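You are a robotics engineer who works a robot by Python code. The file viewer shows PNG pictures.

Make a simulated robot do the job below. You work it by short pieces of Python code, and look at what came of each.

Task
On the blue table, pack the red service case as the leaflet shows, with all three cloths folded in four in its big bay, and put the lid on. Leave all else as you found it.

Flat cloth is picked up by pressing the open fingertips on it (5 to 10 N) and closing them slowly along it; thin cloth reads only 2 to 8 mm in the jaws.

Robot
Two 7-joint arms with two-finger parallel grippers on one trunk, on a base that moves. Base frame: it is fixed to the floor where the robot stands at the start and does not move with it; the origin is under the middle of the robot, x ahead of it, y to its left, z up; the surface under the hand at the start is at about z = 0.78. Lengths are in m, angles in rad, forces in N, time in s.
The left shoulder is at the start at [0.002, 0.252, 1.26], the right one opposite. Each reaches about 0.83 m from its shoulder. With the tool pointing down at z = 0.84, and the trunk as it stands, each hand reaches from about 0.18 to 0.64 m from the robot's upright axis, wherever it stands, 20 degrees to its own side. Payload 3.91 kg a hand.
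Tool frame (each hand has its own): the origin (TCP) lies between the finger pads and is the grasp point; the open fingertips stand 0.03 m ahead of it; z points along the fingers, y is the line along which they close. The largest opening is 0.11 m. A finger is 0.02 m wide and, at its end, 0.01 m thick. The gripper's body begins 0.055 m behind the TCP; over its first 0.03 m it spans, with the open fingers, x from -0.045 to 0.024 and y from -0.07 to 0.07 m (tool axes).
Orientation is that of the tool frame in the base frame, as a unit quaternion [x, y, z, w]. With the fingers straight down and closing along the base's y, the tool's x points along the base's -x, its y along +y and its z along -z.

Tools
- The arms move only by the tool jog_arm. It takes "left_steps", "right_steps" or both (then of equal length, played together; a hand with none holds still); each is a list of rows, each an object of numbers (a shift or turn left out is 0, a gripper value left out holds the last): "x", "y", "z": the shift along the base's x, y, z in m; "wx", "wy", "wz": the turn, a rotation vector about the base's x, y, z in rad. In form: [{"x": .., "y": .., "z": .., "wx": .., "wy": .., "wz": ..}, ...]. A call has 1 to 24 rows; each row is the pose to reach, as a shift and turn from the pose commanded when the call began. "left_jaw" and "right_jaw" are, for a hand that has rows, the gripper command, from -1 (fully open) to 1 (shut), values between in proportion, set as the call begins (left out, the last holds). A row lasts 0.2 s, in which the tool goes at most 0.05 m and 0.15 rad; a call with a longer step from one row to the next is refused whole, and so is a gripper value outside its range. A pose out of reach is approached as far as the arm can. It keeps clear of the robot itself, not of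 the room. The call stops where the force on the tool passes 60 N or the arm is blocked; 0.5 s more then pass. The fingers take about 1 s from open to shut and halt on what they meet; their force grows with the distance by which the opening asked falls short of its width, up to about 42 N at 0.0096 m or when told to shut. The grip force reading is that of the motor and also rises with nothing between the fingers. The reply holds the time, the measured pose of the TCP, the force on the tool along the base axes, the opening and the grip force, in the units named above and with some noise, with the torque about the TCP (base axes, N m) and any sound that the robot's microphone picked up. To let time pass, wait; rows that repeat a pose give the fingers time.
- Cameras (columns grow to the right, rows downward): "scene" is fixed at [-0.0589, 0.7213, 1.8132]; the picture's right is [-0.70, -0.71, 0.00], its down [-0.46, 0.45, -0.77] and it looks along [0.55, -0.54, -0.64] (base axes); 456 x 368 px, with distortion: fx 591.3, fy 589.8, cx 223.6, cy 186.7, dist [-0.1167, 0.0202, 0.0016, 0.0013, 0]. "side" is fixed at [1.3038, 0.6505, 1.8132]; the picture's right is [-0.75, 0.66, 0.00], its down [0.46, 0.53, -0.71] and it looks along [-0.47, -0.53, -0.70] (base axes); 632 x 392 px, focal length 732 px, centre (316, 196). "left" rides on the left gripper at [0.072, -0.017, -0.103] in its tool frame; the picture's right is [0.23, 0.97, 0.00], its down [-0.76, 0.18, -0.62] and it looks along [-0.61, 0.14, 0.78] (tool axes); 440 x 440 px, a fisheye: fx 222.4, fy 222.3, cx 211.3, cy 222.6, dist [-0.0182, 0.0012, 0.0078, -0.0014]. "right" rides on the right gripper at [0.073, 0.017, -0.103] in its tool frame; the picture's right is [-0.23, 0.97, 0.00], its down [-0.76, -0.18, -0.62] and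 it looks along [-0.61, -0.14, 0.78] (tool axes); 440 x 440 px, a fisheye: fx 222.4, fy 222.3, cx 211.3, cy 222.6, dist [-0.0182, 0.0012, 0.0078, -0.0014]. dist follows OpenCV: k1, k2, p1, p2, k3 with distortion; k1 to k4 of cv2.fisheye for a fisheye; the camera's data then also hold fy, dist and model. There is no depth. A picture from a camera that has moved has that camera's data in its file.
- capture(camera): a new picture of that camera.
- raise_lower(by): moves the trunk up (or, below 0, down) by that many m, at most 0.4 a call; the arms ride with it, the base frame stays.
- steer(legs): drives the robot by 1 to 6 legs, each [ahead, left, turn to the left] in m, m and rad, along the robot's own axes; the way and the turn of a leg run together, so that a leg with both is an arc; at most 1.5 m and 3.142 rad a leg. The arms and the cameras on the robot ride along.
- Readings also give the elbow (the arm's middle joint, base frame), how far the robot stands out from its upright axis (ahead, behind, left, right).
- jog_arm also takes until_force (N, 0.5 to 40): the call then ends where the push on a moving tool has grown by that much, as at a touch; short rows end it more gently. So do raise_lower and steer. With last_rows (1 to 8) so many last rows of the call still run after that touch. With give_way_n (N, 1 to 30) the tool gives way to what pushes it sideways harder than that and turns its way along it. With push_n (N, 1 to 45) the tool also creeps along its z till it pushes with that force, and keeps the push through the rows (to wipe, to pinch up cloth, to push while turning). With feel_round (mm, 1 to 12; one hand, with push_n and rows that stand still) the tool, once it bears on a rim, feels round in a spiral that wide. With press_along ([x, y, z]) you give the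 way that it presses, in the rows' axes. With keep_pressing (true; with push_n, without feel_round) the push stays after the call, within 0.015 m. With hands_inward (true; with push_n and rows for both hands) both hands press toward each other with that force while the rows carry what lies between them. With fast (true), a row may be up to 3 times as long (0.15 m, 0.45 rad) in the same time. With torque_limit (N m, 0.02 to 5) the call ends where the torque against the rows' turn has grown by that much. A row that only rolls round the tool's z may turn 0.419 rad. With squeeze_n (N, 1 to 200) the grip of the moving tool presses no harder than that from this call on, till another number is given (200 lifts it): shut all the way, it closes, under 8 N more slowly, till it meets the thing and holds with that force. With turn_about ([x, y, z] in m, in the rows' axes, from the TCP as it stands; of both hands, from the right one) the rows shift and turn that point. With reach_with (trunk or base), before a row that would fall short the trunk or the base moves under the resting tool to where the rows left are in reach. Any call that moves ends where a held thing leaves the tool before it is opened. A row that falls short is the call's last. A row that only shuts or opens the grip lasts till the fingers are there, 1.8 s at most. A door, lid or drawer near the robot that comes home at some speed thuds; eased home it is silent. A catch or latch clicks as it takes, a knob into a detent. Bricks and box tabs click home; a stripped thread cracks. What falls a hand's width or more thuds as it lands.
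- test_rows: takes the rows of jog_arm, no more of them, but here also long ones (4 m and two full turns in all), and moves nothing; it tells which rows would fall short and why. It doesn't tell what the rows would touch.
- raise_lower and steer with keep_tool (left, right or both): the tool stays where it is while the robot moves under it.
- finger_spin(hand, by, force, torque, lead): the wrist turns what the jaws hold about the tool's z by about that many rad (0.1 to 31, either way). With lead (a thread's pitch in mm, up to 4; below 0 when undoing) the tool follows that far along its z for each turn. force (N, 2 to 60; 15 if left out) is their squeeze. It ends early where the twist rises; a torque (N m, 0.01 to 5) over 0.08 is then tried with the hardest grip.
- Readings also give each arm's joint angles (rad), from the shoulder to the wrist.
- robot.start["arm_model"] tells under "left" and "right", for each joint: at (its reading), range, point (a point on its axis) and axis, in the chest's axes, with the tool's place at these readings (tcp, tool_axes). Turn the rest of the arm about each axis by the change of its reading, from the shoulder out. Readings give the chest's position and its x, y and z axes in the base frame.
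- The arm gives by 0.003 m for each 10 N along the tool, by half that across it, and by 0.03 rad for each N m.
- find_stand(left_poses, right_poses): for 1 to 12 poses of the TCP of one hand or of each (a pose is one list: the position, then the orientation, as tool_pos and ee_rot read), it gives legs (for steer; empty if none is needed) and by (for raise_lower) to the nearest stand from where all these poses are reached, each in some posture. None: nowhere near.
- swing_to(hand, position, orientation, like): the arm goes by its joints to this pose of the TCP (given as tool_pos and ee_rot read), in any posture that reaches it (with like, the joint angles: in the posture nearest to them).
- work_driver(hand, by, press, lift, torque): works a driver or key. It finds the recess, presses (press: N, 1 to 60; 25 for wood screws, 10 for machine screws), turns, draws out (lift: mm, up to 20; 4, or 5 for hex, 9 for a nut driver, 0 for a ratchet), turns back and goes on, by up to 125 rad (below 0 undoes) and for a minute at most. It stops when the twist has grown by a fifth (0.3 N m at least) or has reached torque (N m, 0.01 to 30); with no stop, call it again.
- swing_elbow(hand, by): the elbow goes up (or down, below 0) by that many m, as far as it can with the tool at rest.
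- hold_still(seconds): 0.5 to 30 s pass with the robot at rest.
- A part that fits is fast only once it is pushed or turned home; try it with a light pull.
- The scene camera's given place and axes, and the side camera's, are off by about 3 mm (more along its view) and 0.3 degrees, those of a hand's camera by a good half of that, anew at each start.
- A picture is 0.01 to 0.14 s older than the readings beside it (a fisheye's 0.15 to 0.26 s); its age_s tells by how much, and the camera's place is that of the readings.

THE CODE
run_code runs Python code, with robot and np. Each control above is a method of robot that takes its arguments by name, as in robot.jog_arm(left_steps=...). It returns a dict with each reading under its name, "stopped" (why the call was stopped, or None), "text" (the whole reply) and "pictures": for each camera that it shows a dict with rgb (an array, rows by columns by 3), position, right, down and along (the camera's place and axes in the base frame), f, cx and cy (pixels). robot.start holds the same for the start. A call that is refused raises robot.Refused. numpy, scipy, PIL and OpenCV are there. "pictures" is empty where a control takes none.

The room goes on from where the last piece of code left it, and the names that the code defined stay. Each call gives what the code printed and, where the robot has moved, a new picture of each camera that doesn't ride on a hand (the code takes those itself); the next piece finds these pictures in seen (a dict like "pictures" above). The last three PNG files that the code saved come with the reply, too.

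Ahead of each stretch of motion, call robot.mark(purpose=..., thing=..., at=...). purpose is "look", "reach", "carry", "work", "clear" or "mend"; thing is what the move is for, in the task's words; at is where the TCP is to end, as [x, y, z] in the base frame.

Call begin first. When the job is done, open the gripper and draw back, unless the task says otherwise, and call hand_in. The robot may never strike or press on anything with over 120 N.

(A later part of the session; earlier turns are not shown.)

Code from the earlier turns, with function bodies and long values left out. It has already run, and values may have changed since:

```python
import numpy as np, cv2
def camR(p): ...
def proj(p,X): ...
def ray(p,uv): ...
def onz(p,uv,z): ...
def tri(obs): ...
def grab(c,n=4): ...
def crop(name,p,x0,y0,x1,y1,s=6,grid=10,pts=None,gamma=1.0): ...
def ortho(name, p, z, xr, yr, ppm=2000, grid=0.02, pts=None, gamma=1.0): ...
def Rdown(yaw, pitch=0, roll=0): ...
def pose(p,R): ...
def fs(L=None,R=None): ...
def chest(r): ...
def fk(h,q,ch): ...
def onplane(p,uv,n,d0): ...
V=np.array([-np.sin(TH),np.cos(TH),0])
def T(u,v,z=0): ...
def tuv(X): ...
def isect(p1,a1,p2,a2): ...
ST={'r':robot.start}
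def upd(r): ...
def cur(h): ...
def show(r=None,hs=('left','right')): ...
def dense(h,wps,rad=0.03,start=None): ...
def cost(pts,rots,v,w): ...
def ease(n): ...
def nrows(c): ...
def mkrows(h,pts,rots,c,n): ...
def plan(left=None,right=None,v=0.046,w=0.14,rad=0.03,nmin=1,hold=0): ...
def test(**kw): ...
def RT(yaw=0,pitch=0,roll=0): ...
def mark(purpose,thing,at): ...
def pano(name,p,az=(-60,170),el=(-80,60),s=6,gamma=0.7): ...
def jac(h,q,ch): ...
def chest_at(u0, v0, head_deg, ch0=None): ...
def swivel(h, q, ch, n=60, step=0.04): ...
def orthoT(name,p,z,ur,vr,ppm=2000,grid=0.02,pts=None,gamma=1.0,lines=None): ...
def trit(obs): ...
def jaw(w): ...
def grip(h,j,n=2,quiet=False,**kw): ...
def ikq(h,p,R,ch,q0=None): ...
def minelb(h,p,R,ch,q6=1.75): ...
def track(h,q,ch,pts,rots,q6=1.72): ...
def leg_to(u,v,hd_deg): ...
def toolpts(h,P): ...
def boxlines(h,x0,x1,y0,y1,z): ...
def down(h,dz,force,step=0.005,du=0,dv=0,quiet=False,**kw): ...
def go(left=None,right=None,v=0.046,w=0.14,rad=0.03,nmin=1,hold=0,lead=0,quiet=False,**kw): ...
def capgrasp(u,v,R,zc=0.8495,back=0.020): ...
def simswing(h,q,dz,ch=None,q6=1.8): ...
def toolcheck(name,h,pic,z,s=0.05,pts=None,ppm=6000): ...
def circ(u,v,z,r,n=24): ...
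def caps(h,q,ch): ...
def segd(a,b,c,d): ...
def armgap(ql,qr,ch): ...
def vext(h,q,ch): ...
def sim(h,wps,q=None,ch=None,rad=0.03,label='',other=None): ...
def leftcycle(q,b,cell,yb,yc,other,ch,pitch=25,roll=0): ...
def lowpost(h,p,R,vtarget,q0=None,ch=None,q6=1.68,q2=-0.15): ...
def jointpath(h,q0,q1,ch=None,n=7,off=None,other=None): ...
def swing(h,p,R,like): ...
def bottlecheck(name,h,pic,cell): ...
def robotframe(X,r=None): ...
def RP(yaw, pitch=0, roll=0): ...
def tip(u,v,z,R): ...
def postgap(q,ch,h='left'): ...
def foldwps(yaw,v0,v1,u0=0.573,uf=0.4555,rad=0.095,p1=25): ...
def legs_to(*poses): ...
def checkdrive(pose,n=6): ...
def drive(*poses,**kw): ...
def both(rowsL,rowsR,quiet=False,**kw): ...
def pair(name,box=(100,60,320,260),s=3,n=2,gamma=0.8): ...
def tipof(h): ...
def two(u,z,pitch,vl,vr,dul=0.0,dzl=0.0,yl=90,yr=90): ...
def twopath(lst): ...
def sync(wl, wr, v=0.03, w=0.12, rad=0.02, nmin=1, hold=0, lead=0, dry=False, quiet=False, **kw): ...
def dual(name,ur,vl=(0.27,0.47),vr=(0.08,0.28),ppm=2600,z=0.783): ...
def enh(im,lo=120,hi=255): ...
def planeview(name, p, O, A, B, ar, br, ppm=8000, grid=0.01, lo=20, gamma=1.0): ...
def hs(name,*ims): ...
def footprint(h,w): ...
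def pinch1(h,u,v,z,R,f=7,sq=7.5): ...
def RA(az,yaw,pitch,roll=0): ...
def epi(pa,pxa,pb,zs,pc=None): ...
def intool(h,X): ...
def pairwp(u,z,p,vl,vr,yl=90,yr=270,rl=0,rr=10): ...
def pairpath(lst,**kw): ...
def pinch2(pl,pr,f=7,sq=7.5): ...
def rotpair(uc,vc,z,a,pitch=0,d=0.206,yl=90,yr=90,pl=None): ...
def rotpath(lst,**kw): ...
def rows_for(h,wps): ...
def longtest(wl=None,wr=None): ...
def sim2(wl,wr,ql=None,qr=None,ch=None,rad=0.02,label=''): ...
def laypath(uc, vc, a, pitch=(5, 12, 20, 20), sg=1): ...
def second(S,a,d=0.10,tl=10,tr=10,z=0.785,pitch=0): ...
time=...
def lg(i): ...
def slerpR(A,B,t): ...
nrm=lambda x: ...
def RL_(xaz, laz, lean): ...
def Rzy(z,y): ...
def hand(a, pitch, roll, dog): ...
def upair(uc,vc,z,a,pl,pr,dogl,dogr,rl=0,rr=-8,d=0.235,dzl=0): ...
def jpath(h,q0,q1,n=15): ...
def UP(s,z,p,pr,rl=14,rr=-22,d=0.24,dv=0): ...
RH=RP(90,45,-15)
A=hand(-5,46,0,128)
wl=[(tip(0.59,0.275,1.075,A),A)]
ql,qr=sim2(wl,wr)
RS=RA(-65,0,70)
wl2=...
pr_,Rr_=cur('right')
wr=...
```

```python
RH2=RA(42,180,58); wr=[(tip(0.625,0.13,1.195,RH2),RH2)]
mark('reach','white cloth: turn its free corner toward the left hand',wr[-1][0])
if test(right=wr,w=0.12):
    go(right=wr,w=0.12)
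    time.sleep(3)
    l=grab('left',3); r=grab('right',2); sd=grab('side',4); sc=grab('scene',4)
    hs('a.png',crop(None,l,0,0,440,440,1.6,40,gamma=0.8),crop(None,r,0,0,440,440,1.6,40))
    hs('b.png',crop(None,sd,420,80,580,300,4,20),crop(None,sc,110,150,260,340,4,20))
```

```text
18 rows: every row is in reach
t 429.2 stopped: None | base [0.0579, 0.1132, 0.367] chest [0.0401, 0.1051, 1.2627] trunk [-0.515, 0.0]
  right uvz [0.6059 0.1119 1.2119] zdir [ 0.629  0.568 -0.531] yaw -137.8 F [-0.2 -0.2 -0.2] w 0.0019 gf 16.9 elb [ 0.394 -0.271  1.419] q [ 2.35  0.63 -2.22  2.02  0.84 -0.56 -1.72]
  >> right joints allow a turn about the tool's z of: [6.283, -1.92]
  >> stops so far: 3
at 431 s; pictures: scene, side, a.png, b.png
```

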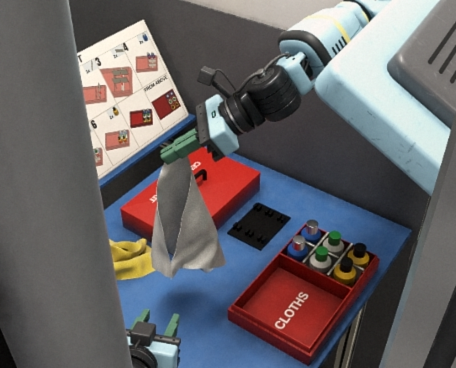

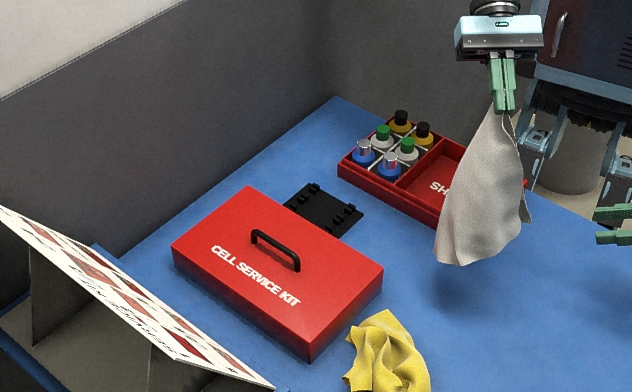

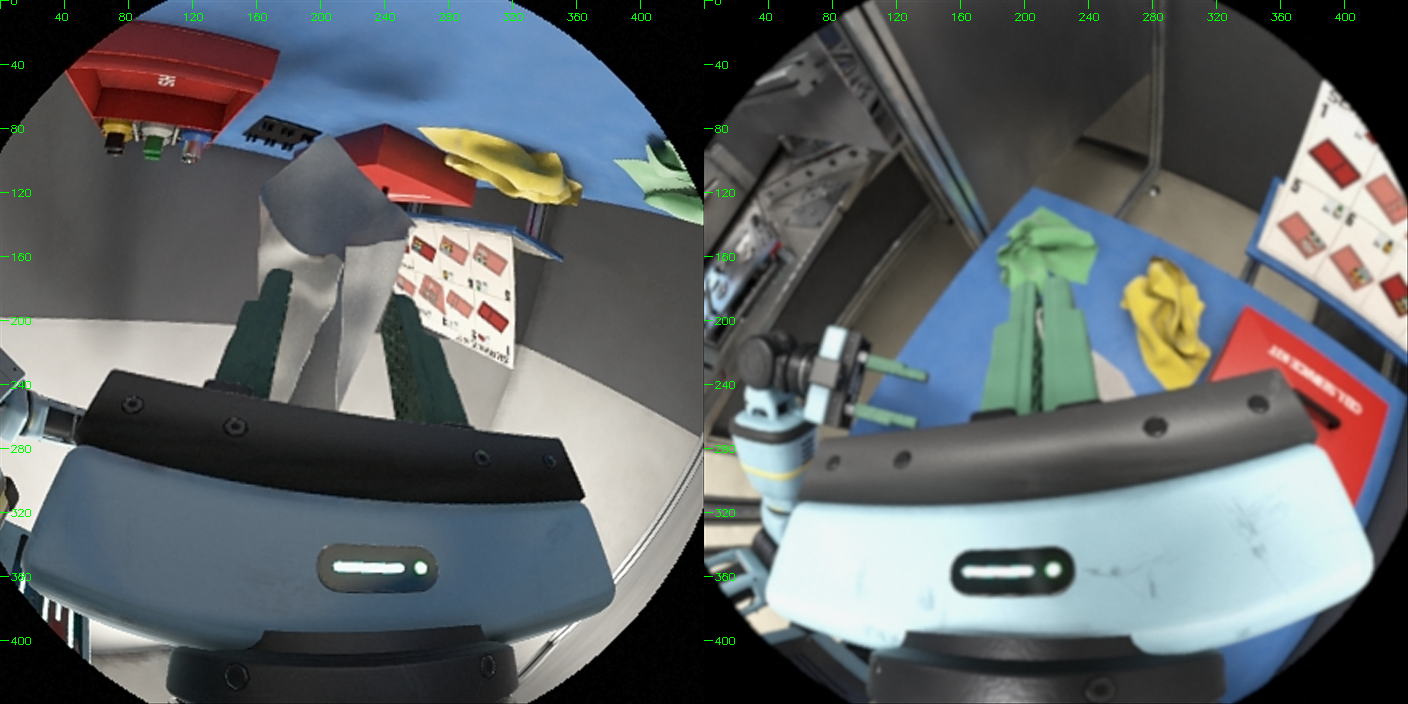

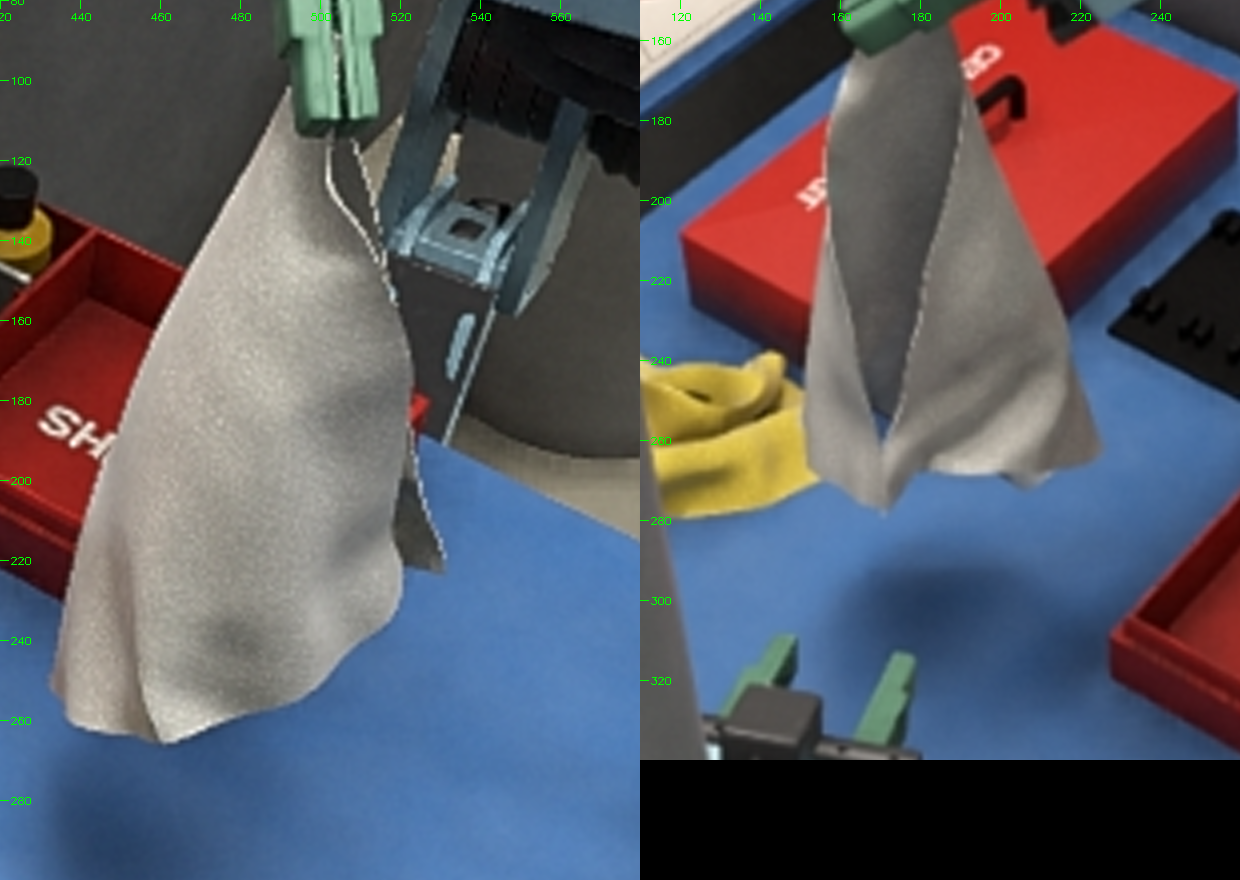

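```python
l=grab('left',6); sd=grab('side',6); sc=grab('scene',8)
hs('a.png',crop(None,l,170,125,260,215,9,10,gamma=0.9),crop(None,sc,145,225,205,290,9,10))
crop('b.png',sd,495,170,545,245,9,10)
C,e=trit([(sd,(531,223)),(sc,(171,278))]); print(C,e,np.round(proj(l,T(*C))))
epi(sd,(531,223),l,[0.93,0.945,0.96,0.975],sc)
epi(sd,(520,221),l,[0.93,0.945,0.96,0.975],sc)
```

```text
[0.5719 0.1918 0.9814] [array([-1.7, -2.4]), array([-1.7,  1.8])] [[218. 172.]]
    [0.524 0.181 0.93 ] [184. 117.] [194. 306.]
    [0.539 0.186 0.945] [196. 133.] [186. 299.]
    [0.554 0.19  0.96 ] [207. 150.] [178. 291.]
    [0.568 0.194 0.975] [217. 166.] [170. 284.]
    [0.532 0.165 0.93 ] [185. 119.] [196. 299.]
    [0.546 0.17  0.945] [195. 134.] [188. 292.]
    [0.561 0.174 0.96 ] [206. 150.] [180. 284.]
    [0.576 0.179 0.975] [216. 165.] [172. 277.]
at 431 s; pictures: a.png, b.png
```

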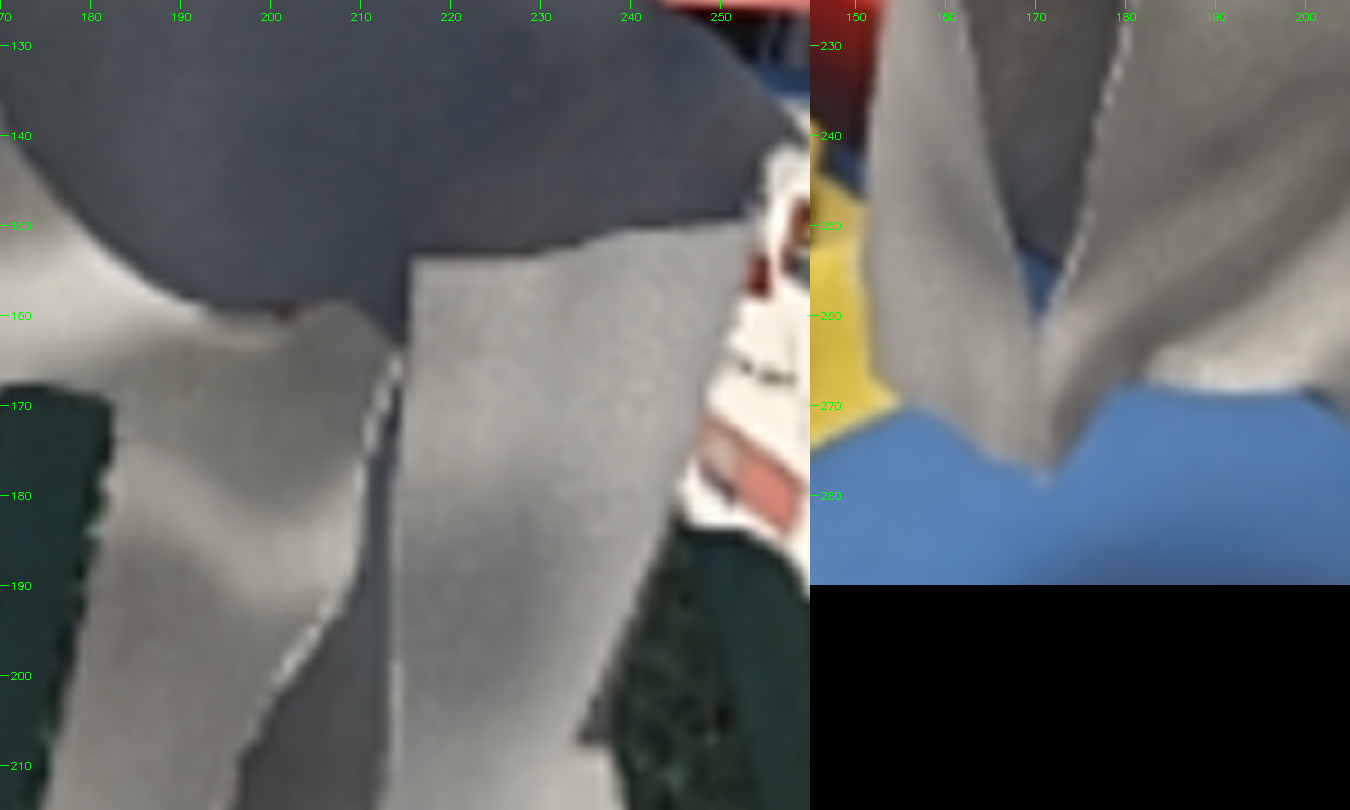

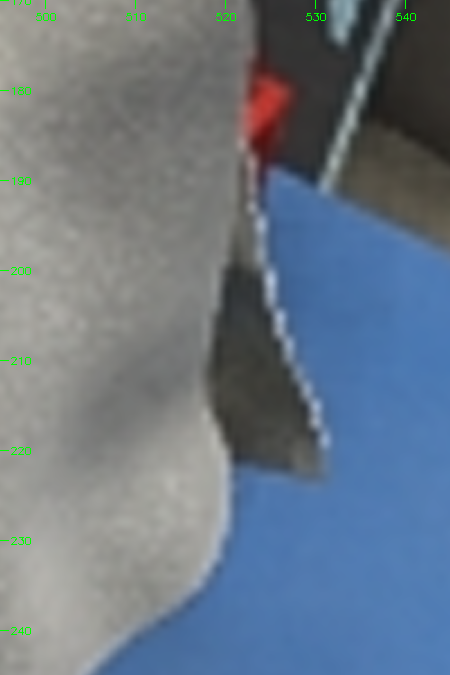

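```python
C,e=trit([(sd,(531,223)),(l,(215,164))]); print(C,e)
RG=RA(-85,0,72); zg=tuv(RG.apply([0,0,1])); xg=tuv(RG.apply([1,0,0]))
tg=C+0.021*zg-0.008*xg
wl=[(tip(*(tg-0.05*zg),RG),RG),(tip(*tg,RG),RG)]
sim('left',wl)
mark('reach','white cloth corner',wl[-1][0])
if test(left=wl,v=0.02):
    go(left=wl,v=0.02,left_jaw=jaw(0.03))
    time.sleep(1.0)
    l=grab('left',4); sd=grab('side',4); sc=grab('scene',4)
    hs('a.png',crop(None,l,140,110,300,260,5,20,gamma=0.8),crop(None,sd,490,180,580,260,7,10))
```

```text
[0.5658 0.1936 0.973 ] [array([ 0.1, -0.3]), array([ 0.4, -0.2])]
 left elb v[0.335,0.356] u[0.16,0.25] zmin 0.96 end [0.246 0.335 1.011] err 0.0000 mg j2 0.22 gap 0.167 vext[0.146,0.518] q [ 0.74 -0.18  0.03  1.15  1.11 -1.7  -1.41]
8 rows: every row is in reach
t 432.7 stopped: None | base [0.0579, 0.1132, 0.367] chest [0.0401, 0.1052, 1.2628] trunk [-0.515, 0.0]
  left uvz [0.5647 0.1995 0.9826] zdir [ 0.084 -0.947 -0.311] yaw -84.9 F [ 0.4 -0.3  0. ] w 0.0298 gf 0.0 elb [0.244 0.344 1.009] q [ 0.73 -0.15 -0.02  1.15  1.16 -1.67 -1.39]
  >> left joints allow a turn about the tool's z of: [1.571, -1.571]
  >> stops so far: 3
at 433 s; pictures: scene, side, a.png
```

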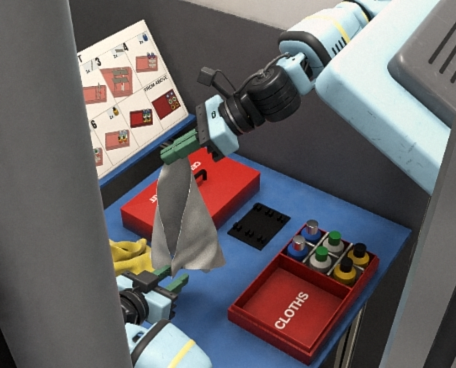

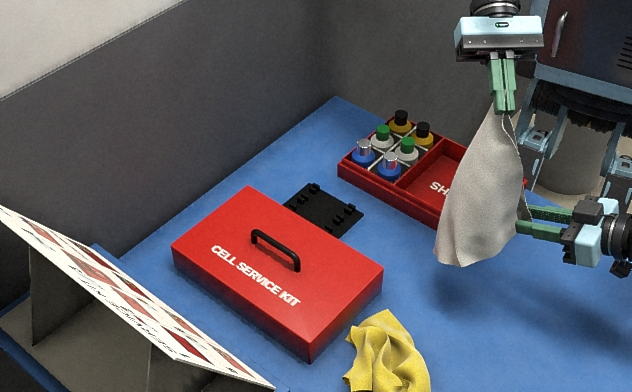

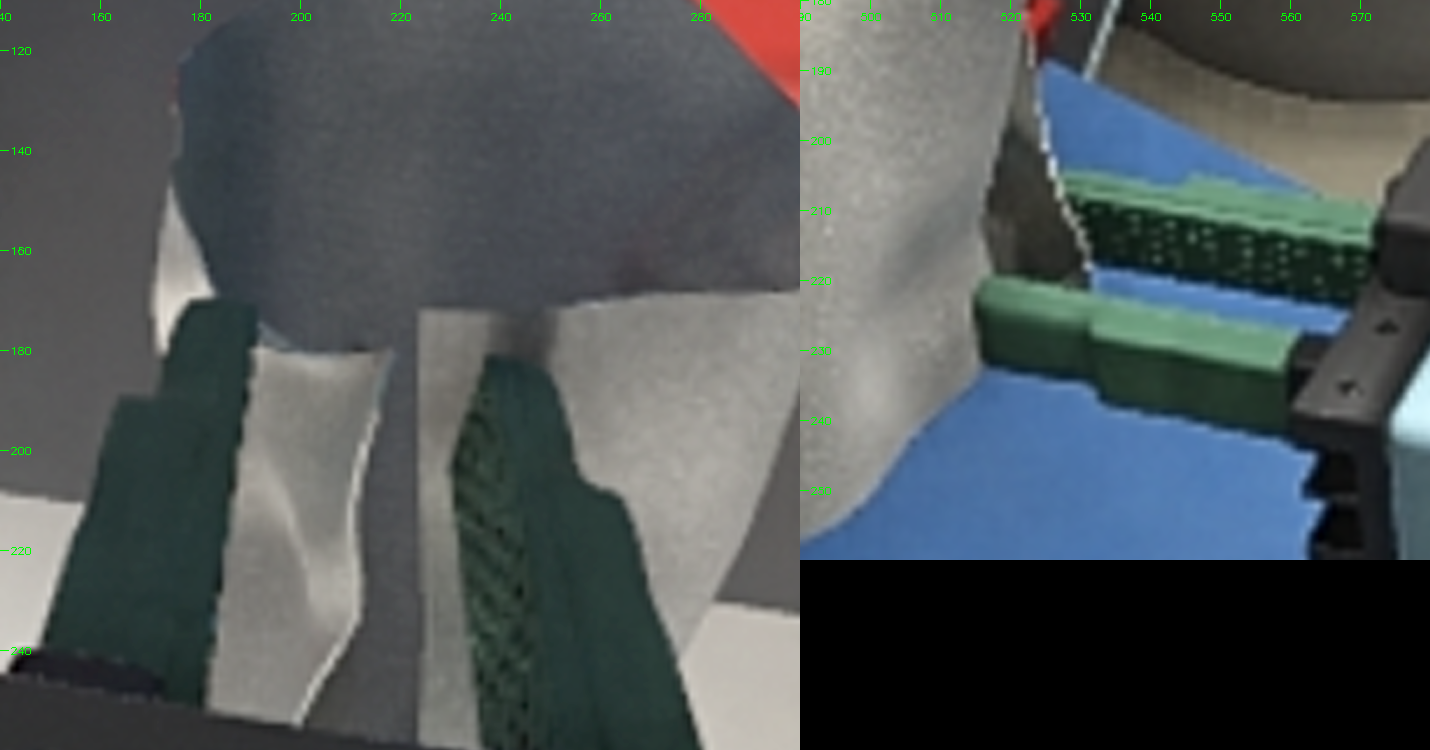

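```python
p_,R_=cur('left'); print(intool('left',T(*C)),np.round(proj(l,T(*C))))
mark('work','white cloth corner: grip',p_)
grip('left',1.0,2,squeeze_n=15)
l=grab('left',4); sd=grab('side',4)
hs('a.png',crop(None,l,140,110,300,260,5,20,gamma=0.8),crop(None,sd,490,180,580,260,7,10))
a=-5; n=np.array([np.cos(np.radians(a)),np.sin(np.radians(a))]); E=np.array([0.57,0.258])
def UP(s,z,p,pr,rl=0,rr=-15,d=0.245,dv=0): return upair(E[0]+n[0]*s,E[1]+n[1]*s+dv,z,a,p,pr,180,0,rl=rl,rr=rr,d=d)
p0=UP(0.04,1.07,40,30,d=0.235)
pl_,Rl_=cur('left'); pr_,Rr_=cur('right')
print(np.degrees((p0[0][1]*Rl_.inv()).as_rotvec()),np.degrees((p0[1][1]*Rr_.inv()).as_rotvec()))
A=slerpR(Rl_,p0[0][1],0.5); B=slerpR(Rr_,p0[1][1],0.5)
wl=[(tip(0.595,0.28,1.03,A),A),p0[0]]; wr=[(tip(0.615,0.13,1.15,B),B),p0[1]]
ql,qr=sim2(wl,wr); sync(wl,wr,v=0.025,w=0.13,dry=True)
```

```text
[0.0073 0.0006 0.0087] [[215. 194.]]
t 435.0 stopped: None | base [0.0579, 0.1132, 0.367] chest [0.04, 0.1052, 1.2628] trunk [-0.515, 0.0]
  left uvz [0.5647 0.1996 0.9826] zdir [ 0.085 -0.946 -0.312] yaw -84.8 F [ 0.2 -0.   0.1] w 0.0019 gf 13.6 elb [0.244 0.344 1.009] q [ 0.73 -0.15 -0.02  1.15  1.16 -1.67 -1.39]
  >> left joints allow a turn about the tool's z of: [1.571, -1.571]
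  >> stops so far: 3
[ 72.9667 -22.9957  16.4379] [  42.8144   38.5464 -109.4438]
 gap 0.069 (1, 1, 0.98)
    left elb v[0.344,0.463] end [0.252 0.463 1.045] err 0.0000 mg j2 0.25 q [ 0.89  0.23 -0.41  1.75  0.42 -1.65 -1.34] post 0.050
    right elb v[-0.270,-0.106] end [ 0.457 -0.106  1.304] err 0.0000 mg j6 0.34 q [ 1.84  0.18 -1.78  1.54  1.22 -1.67  0.01] 
19 rows every row is in reach
at 435 s; pictures: scene, side, a.png
```

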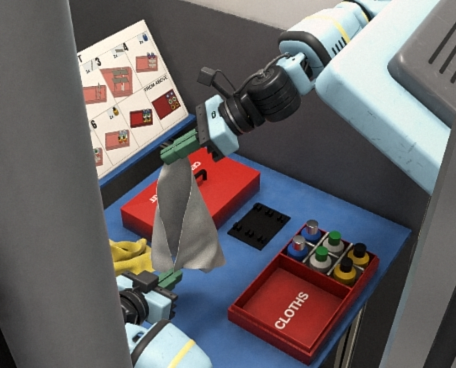

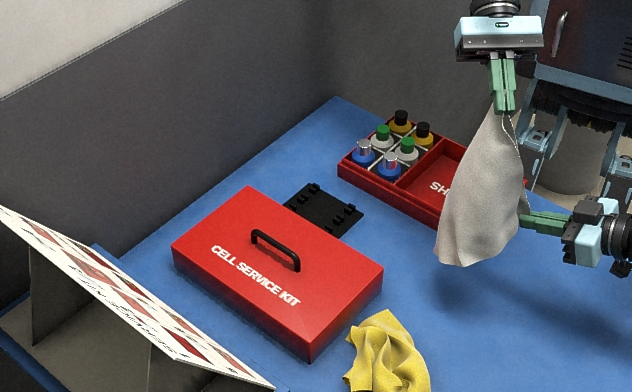

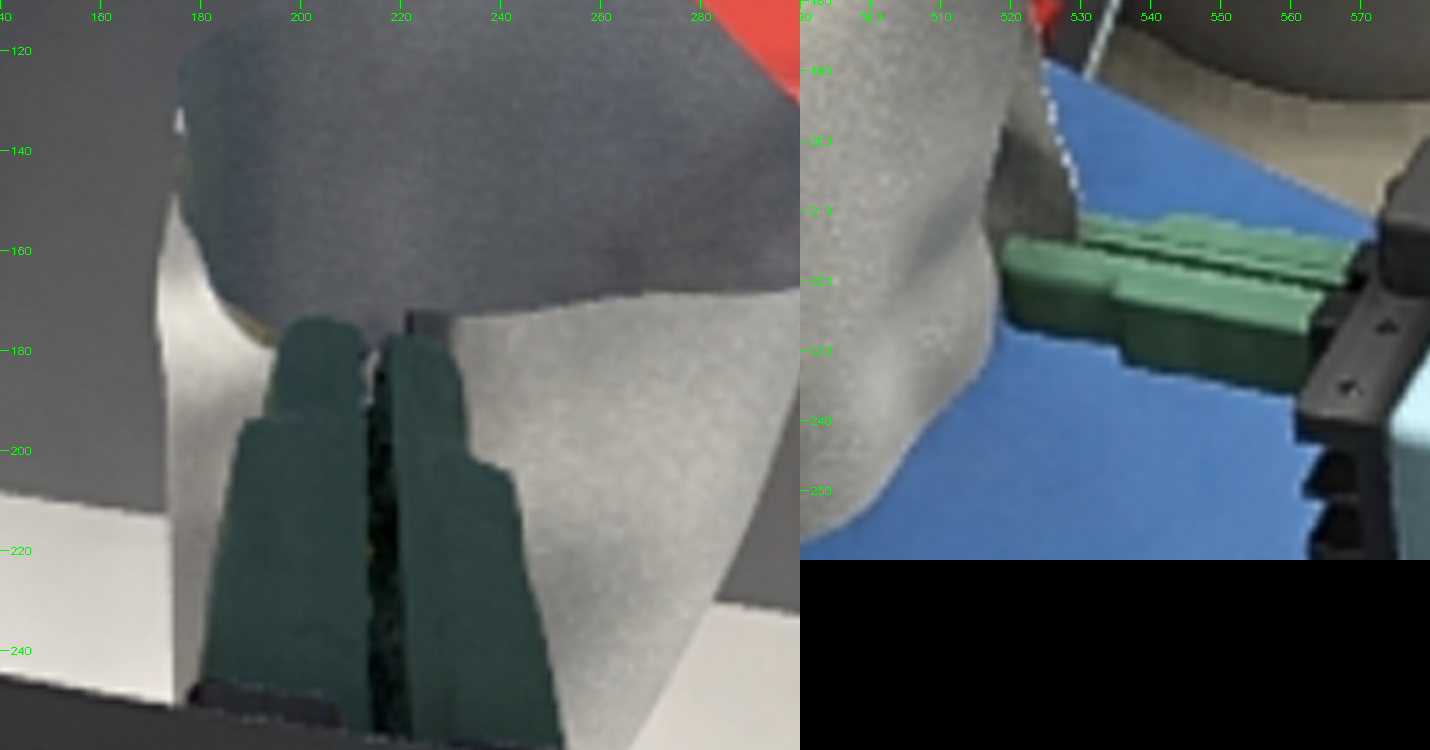

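```python
E=np.array([0.57,0.255])
p0=UP(0.04,1.065,42,32,d=0.225,rl=6)
A=slerpR(Rl_,p0[0][1],0.65); B=slerpR(Rr_,p0[1][1],0.5)
wl=[(tip(0.60,0.27,1.02,A),A),p0[0]]; wr=[(tip(0.615,0.13,1.15,B),B),p0[1]]
ql,qr=sim2(wl,wr)
mark('carry','white cloth: spread it between both hands',p0[0][0])
if sync(wl,wr,v=0.025,w=0.13) is not None:
    time.sleep(1.5)
    l=grab('left',2); r=grab('right',2); sd=grab('side',3)
    hs('a.png',crop(None,l,0,0,440,440,1.6,40),crop(None,r,0,0,440,440,1.6,40))
    crop('b.png',sd,420,120,632,392,4,20)
```

```text
gap 0.043 (1, 1, 0.98)
    left elb v[0.344,0.459] end [0.248 0.459 1.039] err 0.0000 mg j2 0.25 q [ 0.87  0.23 -0.47  1.78  0.32 -1.63 -1.35] post 0.051
    right elb v[-0.270,-0.105] end [ 0.457 -0.105  1.296] err 0.0000 mg j6 0.32 q [ 1.81  0.18 -1.78  1.56  1.16 -1.68  0.03] 
20 rows every row is in reach
t 439.6 stopped: None | base [0.0579, 0.1132, 0.367] chest [0.0404, 0.1055, 1.2624] trunk [-0.515, 0.0]
  left uvz [0.5995 0.3625 1.0876] zdir [ 0.669  0.019 -0.743] yaw -100.2 F [ 0.4 -0.3  0.2] w 0.0019 gf 13.3 elb [0.25  0.46  1.041] q [ 0.88  0.23 -0.48  1.78  0.33 -1.64 -1.34]
  right uvz [0.5847 0.1476 1.0899] zdir [ 0.512 -0.264 -0.817] yaw 94.3 F [-0.4 -0.2  0.1] w 0.0019 gf 16.9 elb [ 0.458 -0.106  1.294] q [ 1.81  0.18 -1.76  1.57  1.15 -1.69  0.02]
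  >> left joints allow a turn about the tool's z of: [2.967, -1.745]
  >> right joints allow a turn about the tool's z of: [3.142, -2.967]
  >> stops so far: 3
at 441 s; pictures: scene, side, a.png, b.png
```

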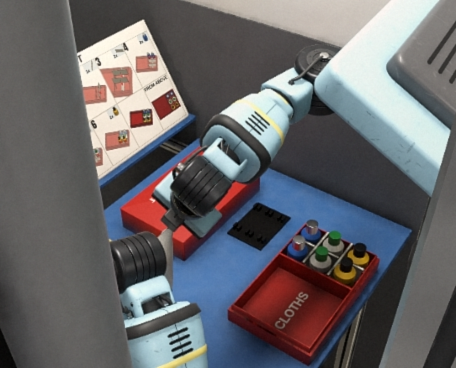

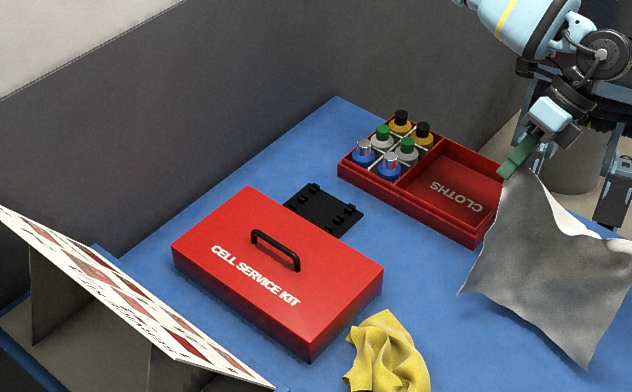

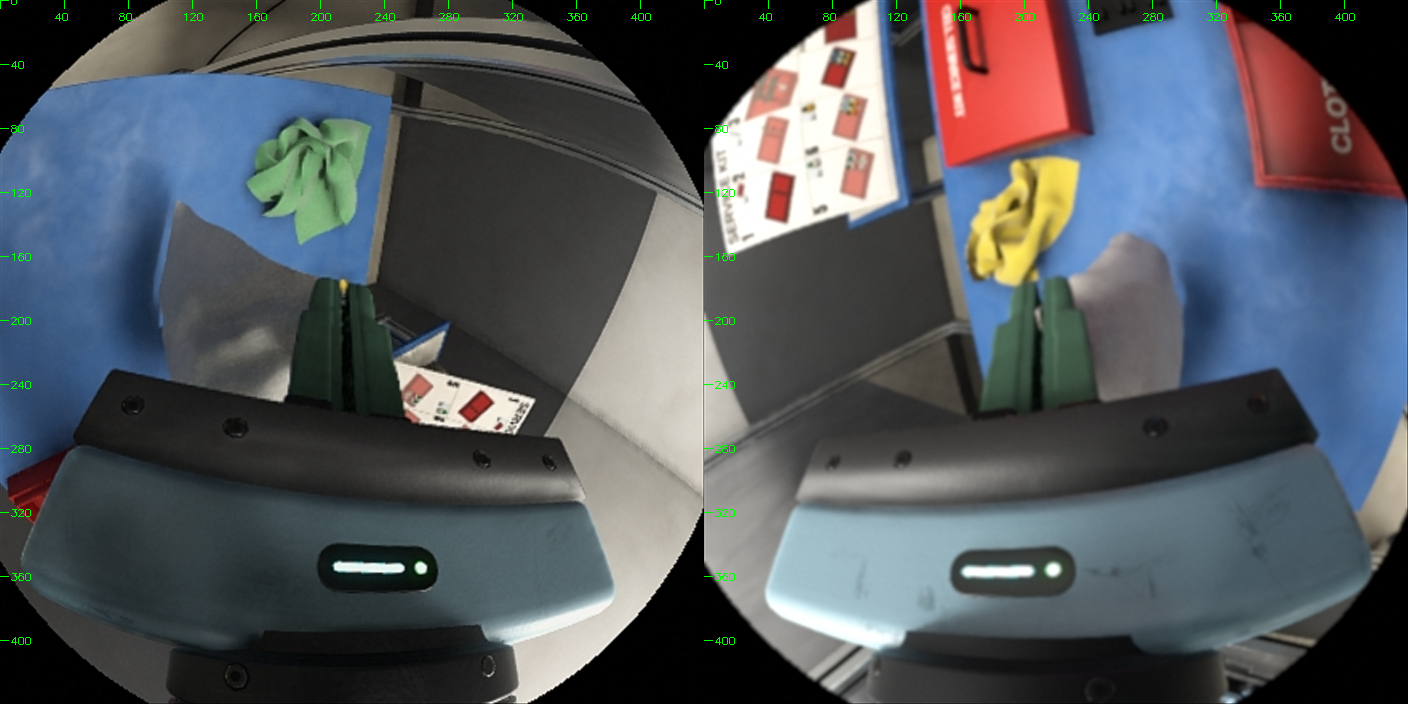

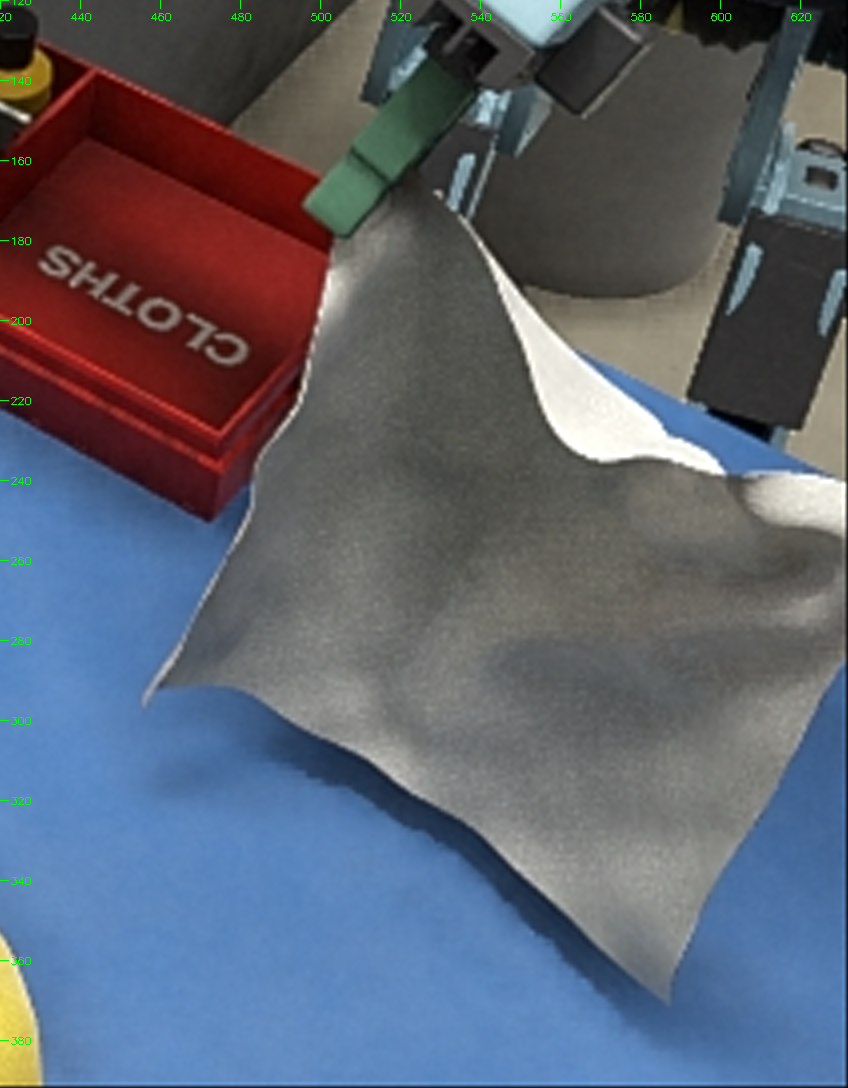

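```python
mark('work','white cloth: lay the lower half flat',UP(-0.15,0.9,24,16)[0][0])
r=upd(robot.swing_elbow(hand='left',by=-0.028)); show(r,['left'])
kw=dict(d=0.252,rl=4,rr=-13)
P1=[UP(0.018,1.042,41,30,**kw),UP(-0.035,1.012,39,28,**kw),UP(-0.15,0.90,25,16,**kw)]
P2=[UP(-0.095,0.882,18,15,**kw),UP(-0.05,0.84,12,17,**kw),UP(-0.025,0.80,10,20,**kw)]
ql,qr=sim2([p[0] for p in P1],[p[1] for p in P1]); sim('left',[p[0] for p in P1])
sim2([p[0] for p in P2],[p[1] for p in P2],ql,qr)
longtest([p[0] for p in P1+P2],[p[1] for p in P1+P2])
```

```text
t 442.6 stopped: None | base [0.0579, 0.1132, 0.367] chest [0.0399, 0.1054, 1.2629] trunk [-0.515, 0.0]
  left uvz [0.6001 0.3635 1.0862] zdir [ 0.67   0.018 -0.742] yaw -99.9 F [0.3 0.1 0.2] w 0.0019 gf 14.1 elb [0.249 0.378 1.016] q [ 0.78 -0.03 -0.22  1.78  0.07 -1.69 -1.63]
  >> stops so far: 3
 gap 0.044 (1, 1, 0.0)
    left elb v[0.379,0.436] end [0.076 0.436 0.942] err 0.0000 mg j6 0.24 q [ 0.24  0.25 -0.25  2.16  0.22 -1.77 -1.5 ] post -0.000
    right elb v[-0.122,-0.088] end [ 0.448 -0.088  1.184] err 0.0000 mg j6 0.29 q [ 1.48  0.12 -1.85  1.84  1.15 -1.67  0.48] 
 left elb v[0.379,0.436] u[0.08,0.25] zmin 0.94 end [0.076 0.436 0.942] err 0.0000 mg j6 0.24 gap 0.044 vext[0.283,0.501] q [ 0.24  0.25 -0.25  2.16  0.22 -1.77 -1.5 ]
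 gap 0.070 (1, 1, 0.38)
    left elb v[0.420,0.458] end [0.213 0.42  0.995] err 0.0000 mg j6 0.24 q [ 0.68  0.13 -0.47  1.27  0.27 -1.57 -1.48] post -0.007
    right elb v[-0.101,-0.087] end [ 0.436 -0.087  1.145] err 0.0000 mg j6 0.33 q [ 1.37  0.11 -1.96  1.35  0.99 -1.38  0.16] 
TEST: every row is in reach
at 443 s; pictures: scene, side
```

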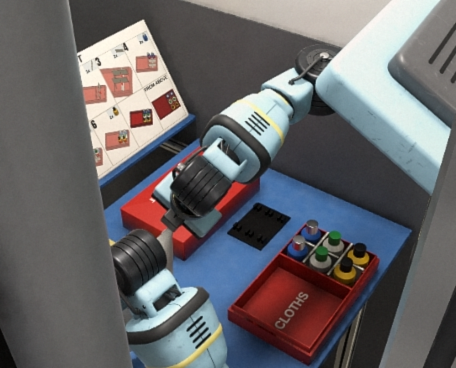

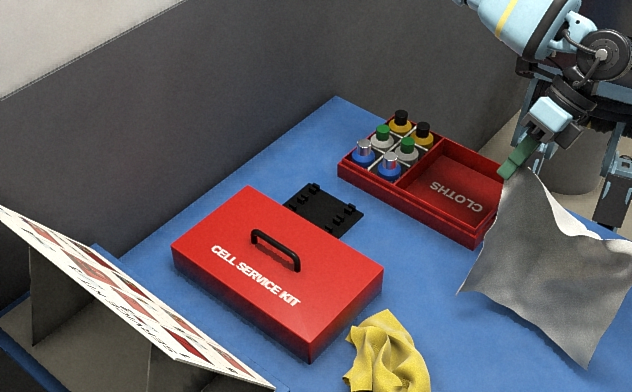

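```python
E=np.array([0.575,0.243])
kw=dict(d=0.252,rl=7,rr=-13)
P1=[UP(0.018,1.042,43,32,**kw),UP(-0.035,1.012,43,30,**kw),UP(-0.15,0.897,35,20,**kw)]
P2=[UP(-0.095,0.88,28,18,**kw),UP(-0.05,0.84,18,18,**kw),UP(-0.025,0.80,12,20,**kw)]
ql,qr=sim2([p[0] for p in P1],[p[1] for p in P1])
sim2([p[0] for p in P2],[p[1] for p in P2],ql,qr)
if postgap(ql,chest(ST['r']))>0.02 and sync([p[0] for p in P1],[p[1] for p in P1],v=0.018,w=0.1) is not None:
    time.sleep(0.5)
    l=grab('left',2); r=grab('right',2); sd=grab('side',3)
    hs('a.png',crop(None,l,0,0,440,440,1.6,40),crop(None,r,0,0,440,440,1.6,40))
    crop('b.png',sd,420,120,632,392,4,20)
```

```text
gap 0.044 (1, 1, 0.0)
    left elb v[0.379,0.391] end [0.038 0.391 0.929] err 0.0000 mg j4 0.30 q [ 0.1   0.13 -0.21  2.21  0.05 -1.55 -1.64] post 0.045
    right elb v[-0.133,-0.094] end [ 0.449 -0.094  1.184] err 0.0000 mg j6 0.29 q [ 1.48  0.14 -1.88  1.89  1.08 -1.69  0.52] 
 gap 0.059 (1, 1, 0.93)
    left elb v[0.368,0.391] end [0.207 0.368 0.982] err 0.0000 mg j4 0.30 q [ 0.61 -0.03 -0.28  1.28 -0.01 -1.56 -1.61] post 0.046
    right elb v[-0.110,-0.094] end [ 0.438 -0.098  1.147] err 0.0000 mg j6 0.32 q [ 1.37  0.14 -1.96  1.38  0.98 -1.37  0.16] 
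16 rows every row is in reach
t 447.1 stopped: None | base [0.0579, 0.1132, 0.367] chest [0.0396, 0.105, 1.2631] trunk [-0.515, 0.0]
  left uvz [0.419  0.3798 0.9216] zdir [ 0.58   0.054 -0.813] yaw -100.0 F [ 0.4  0.1 -0.1] w 0.0019 gf 13.4 elb [0.038 0.388 0.93 ] q [ 0.09  0.13 -0.21  2.21  0.04 -1.55 -1.65]
  right uvz [0.4043 0.1379 0.9244] zdir [ 0.321 -0.243 -0.915] yaw 89.8 F [-0.4 -0.6 -0.1] w 0.0019 gf 16.9 elb [ 0.448 -0.092  1.186] q [ 1.49  0.13 -1.89  1.88  1.09 -1.68  0.52]
  >> left joints allow a turn about the tool's z of: [3.316, -0.524]
  >> right joints allow a turn about the tool's z of: [2.618, -3.665]
  >> stops so far: 3
at 447 s; pictures: scene, side, a.png, b.png
```

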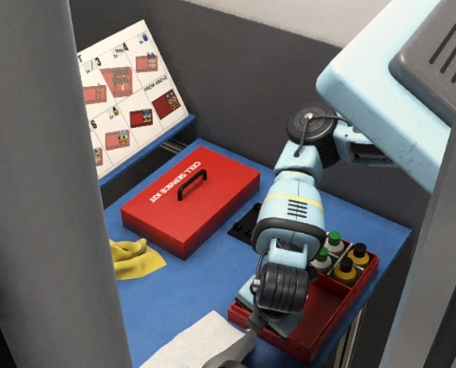

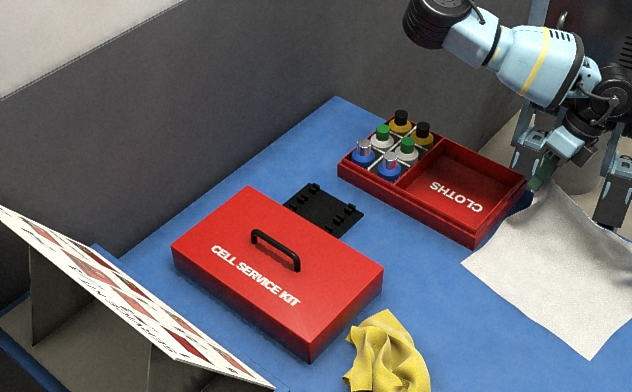

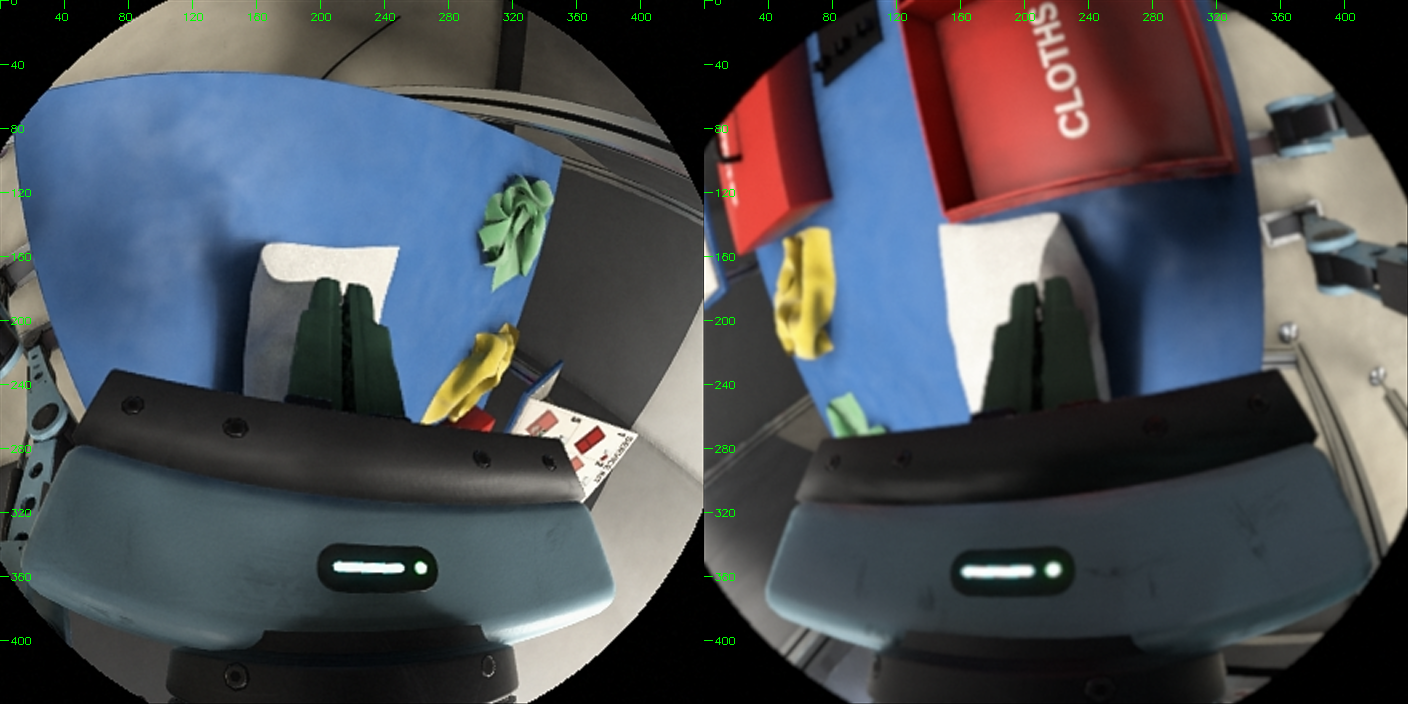

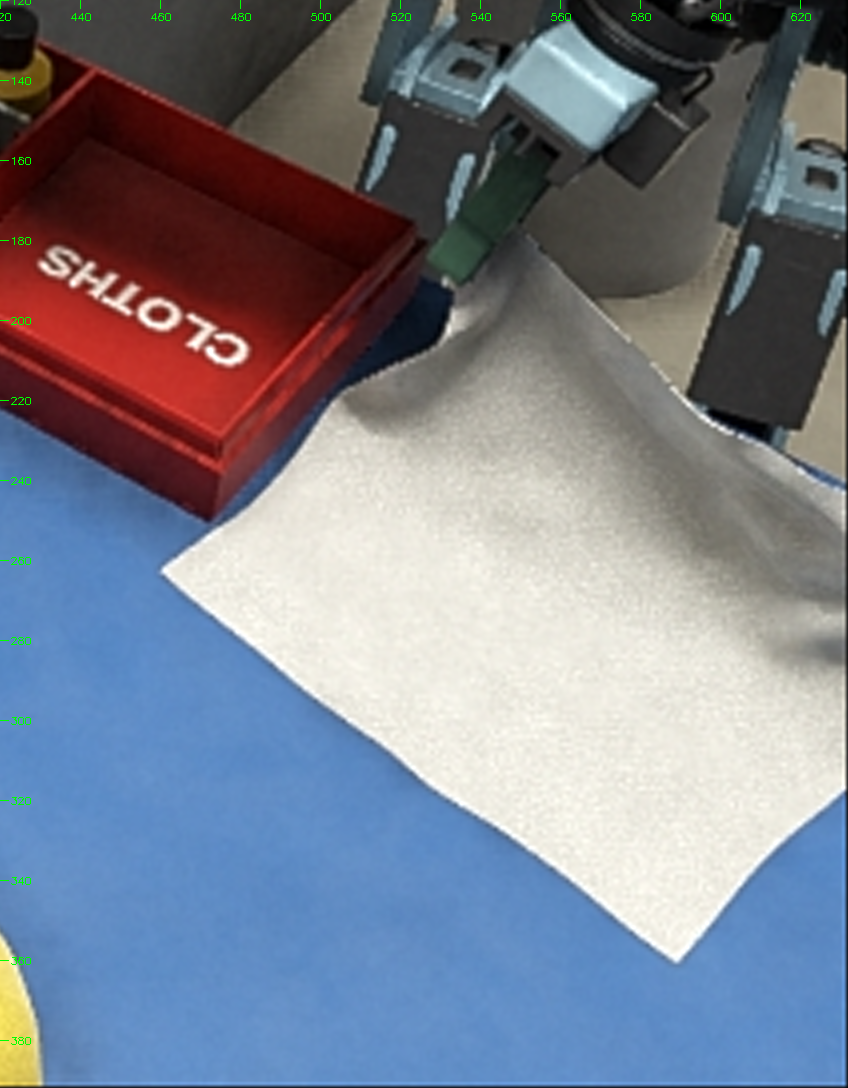

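```python
l=grab('left',3); r=grab('right',3); sd=grab('side',4)
print('R',np.round(tuv(onz(r,[(147,141)],0.782)[0]),4),np.round(tuv(onz(sd,[(460,262.5)],0.782)[0]),4))
print('L',np.round(tuv(onz(l,[(249,154)],0.782)[0]),4),np.round(tuv(onz(sd,[(589,360.5)],0.782)[0]),4))
hs('a.png',orthoT(None,l,0.782,(0.36,0.66),(0.25,0.47),2500,0.02),orthoT(None,r,0.782,(0.36,0.66),(0.05,0.27),2500,0.02))
print(tipof('left'),tipof('right'))
```

```text
R [0.5505 0.0854 0.782 ] [0.5521 0.0857 0.782 ]
L [0.592  0.3526 0.782 ] [0.597  0.3585 0.782 ]
[0.4365 0.3814 0.8972] [0.4139 0.1306 0.8969]
at 447 s; pictures: a.png
```

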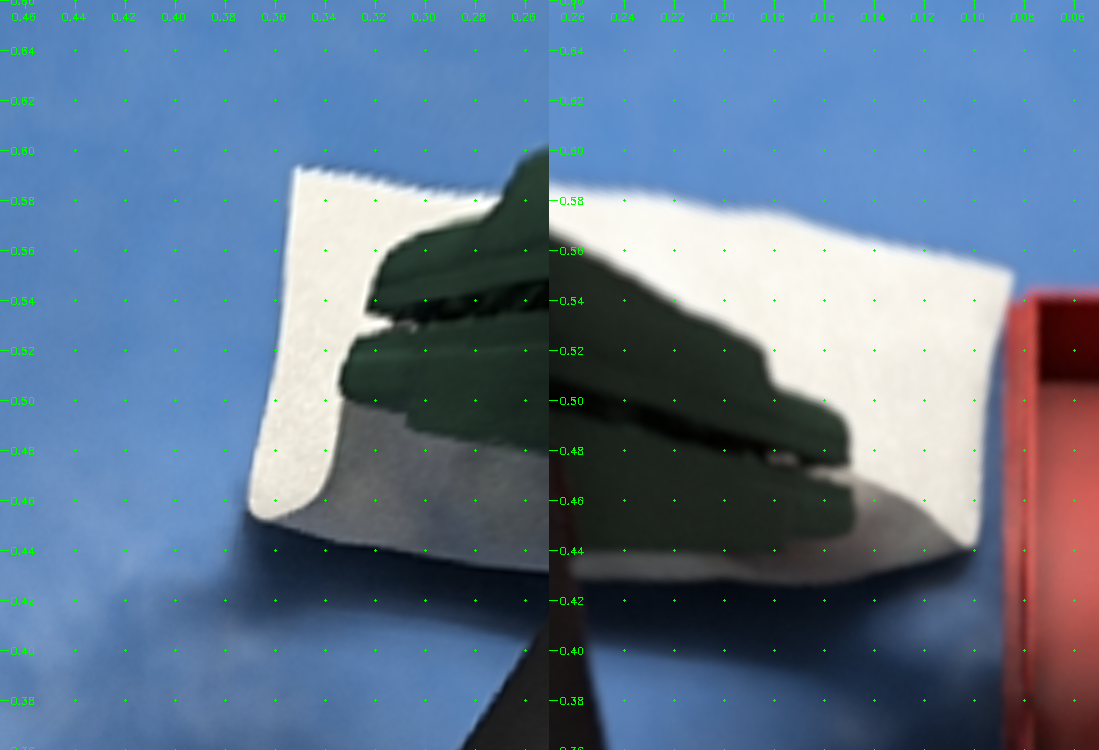

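```python
tl0=tipof('left'); tr0=tipof('right'); tl1=np.array([0.572,0.348,0.797]); tr1=np.array([0.528,0.106,0.797])
wl=[];wr=[]
for f,z,pl,pr in((0.4,0.884,26,14),(0.78,0.842,14,8),(1.0,0.797,6,3)):
    A=hand(-9,pl,4,180); B=hand(-9,pr,-13,0)
    x=tl0+(tl1-tl0)*f; y=tr0+(tr1-tr0)*f
    wl.append((tip(x[0],x[1],z,A),A)); wr.append((tip(y[0],y[1],z,B),B))
sim2(wl,wr)
mark('work','white cloth: fold the upper half over',wl[-1][0])
if sync(wl,wr,v=0.016,w=0.1) is not None:
    time.sleep(0.5)
    l=grab('left',2); r=grab('right',2); sd=grab('side',3)
    hs('a.png',crop(None,l,60,60,380,300,2.2,40),crop(None,r,60,60,380,300,2.2,40))
    crop('b.png',sd,420,170,632,392,4,20)
```

```text
gap 0.061 (1, 1, 0.99)
    left elb v[0.360,0.388] end [0.239 0.36  1.006] err 0.0000 mg j4 0.30 q [ 0.73 -0.07 -0.29  1.09  0.04 -1.59 -1.65] post 0.048
    right elb v[-0.122,-0.092] end [ 0.436 -0.11   1.139] err 0.0000 mg j6 0.32 q [ 1.33  0.18 -1.83  1.23  1.26 -1.39 -0.04] 
14 rows every row is in reach
t 451.1 stopped: None | base [0.0579, 0.1132, 0.367] chest [0.0403, 0.1054, 1.2625] trunk [-0.515, 0.0]
  left uvz [0.5692 0.3462 0.8279] zdir [ 0.111  0.05  -0.993] yaw -99.6 F [0.1 0.3 0.2] w 0.0019 gf 14.1 elb [0.24  0.36  1.006] q [ 0.73 -0.07 -0.29  1.09  0.05 -1.59 -1.65]
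  right uvz [0.5274 0.1123 0.8265] zdir [ 0.022 -0.23  -0.973] yaw 81.4 F [-0.4 -0.4  0. ] w 0.0019 gf 17.0 elb [ 0.437 -0.111  1.138] q [ 1.34  0.18 -1.83  1.24  1.25 -1.39 -0.03]
  >> left joints allow a turn about the tool's z of: [1.745, -1.222]
  >> right joints allow a turn about the tool's z of: [3.142, -2.967]
  >> stops so far: 3
at 451 s; pictures: scene, side, a.png, b.png
```

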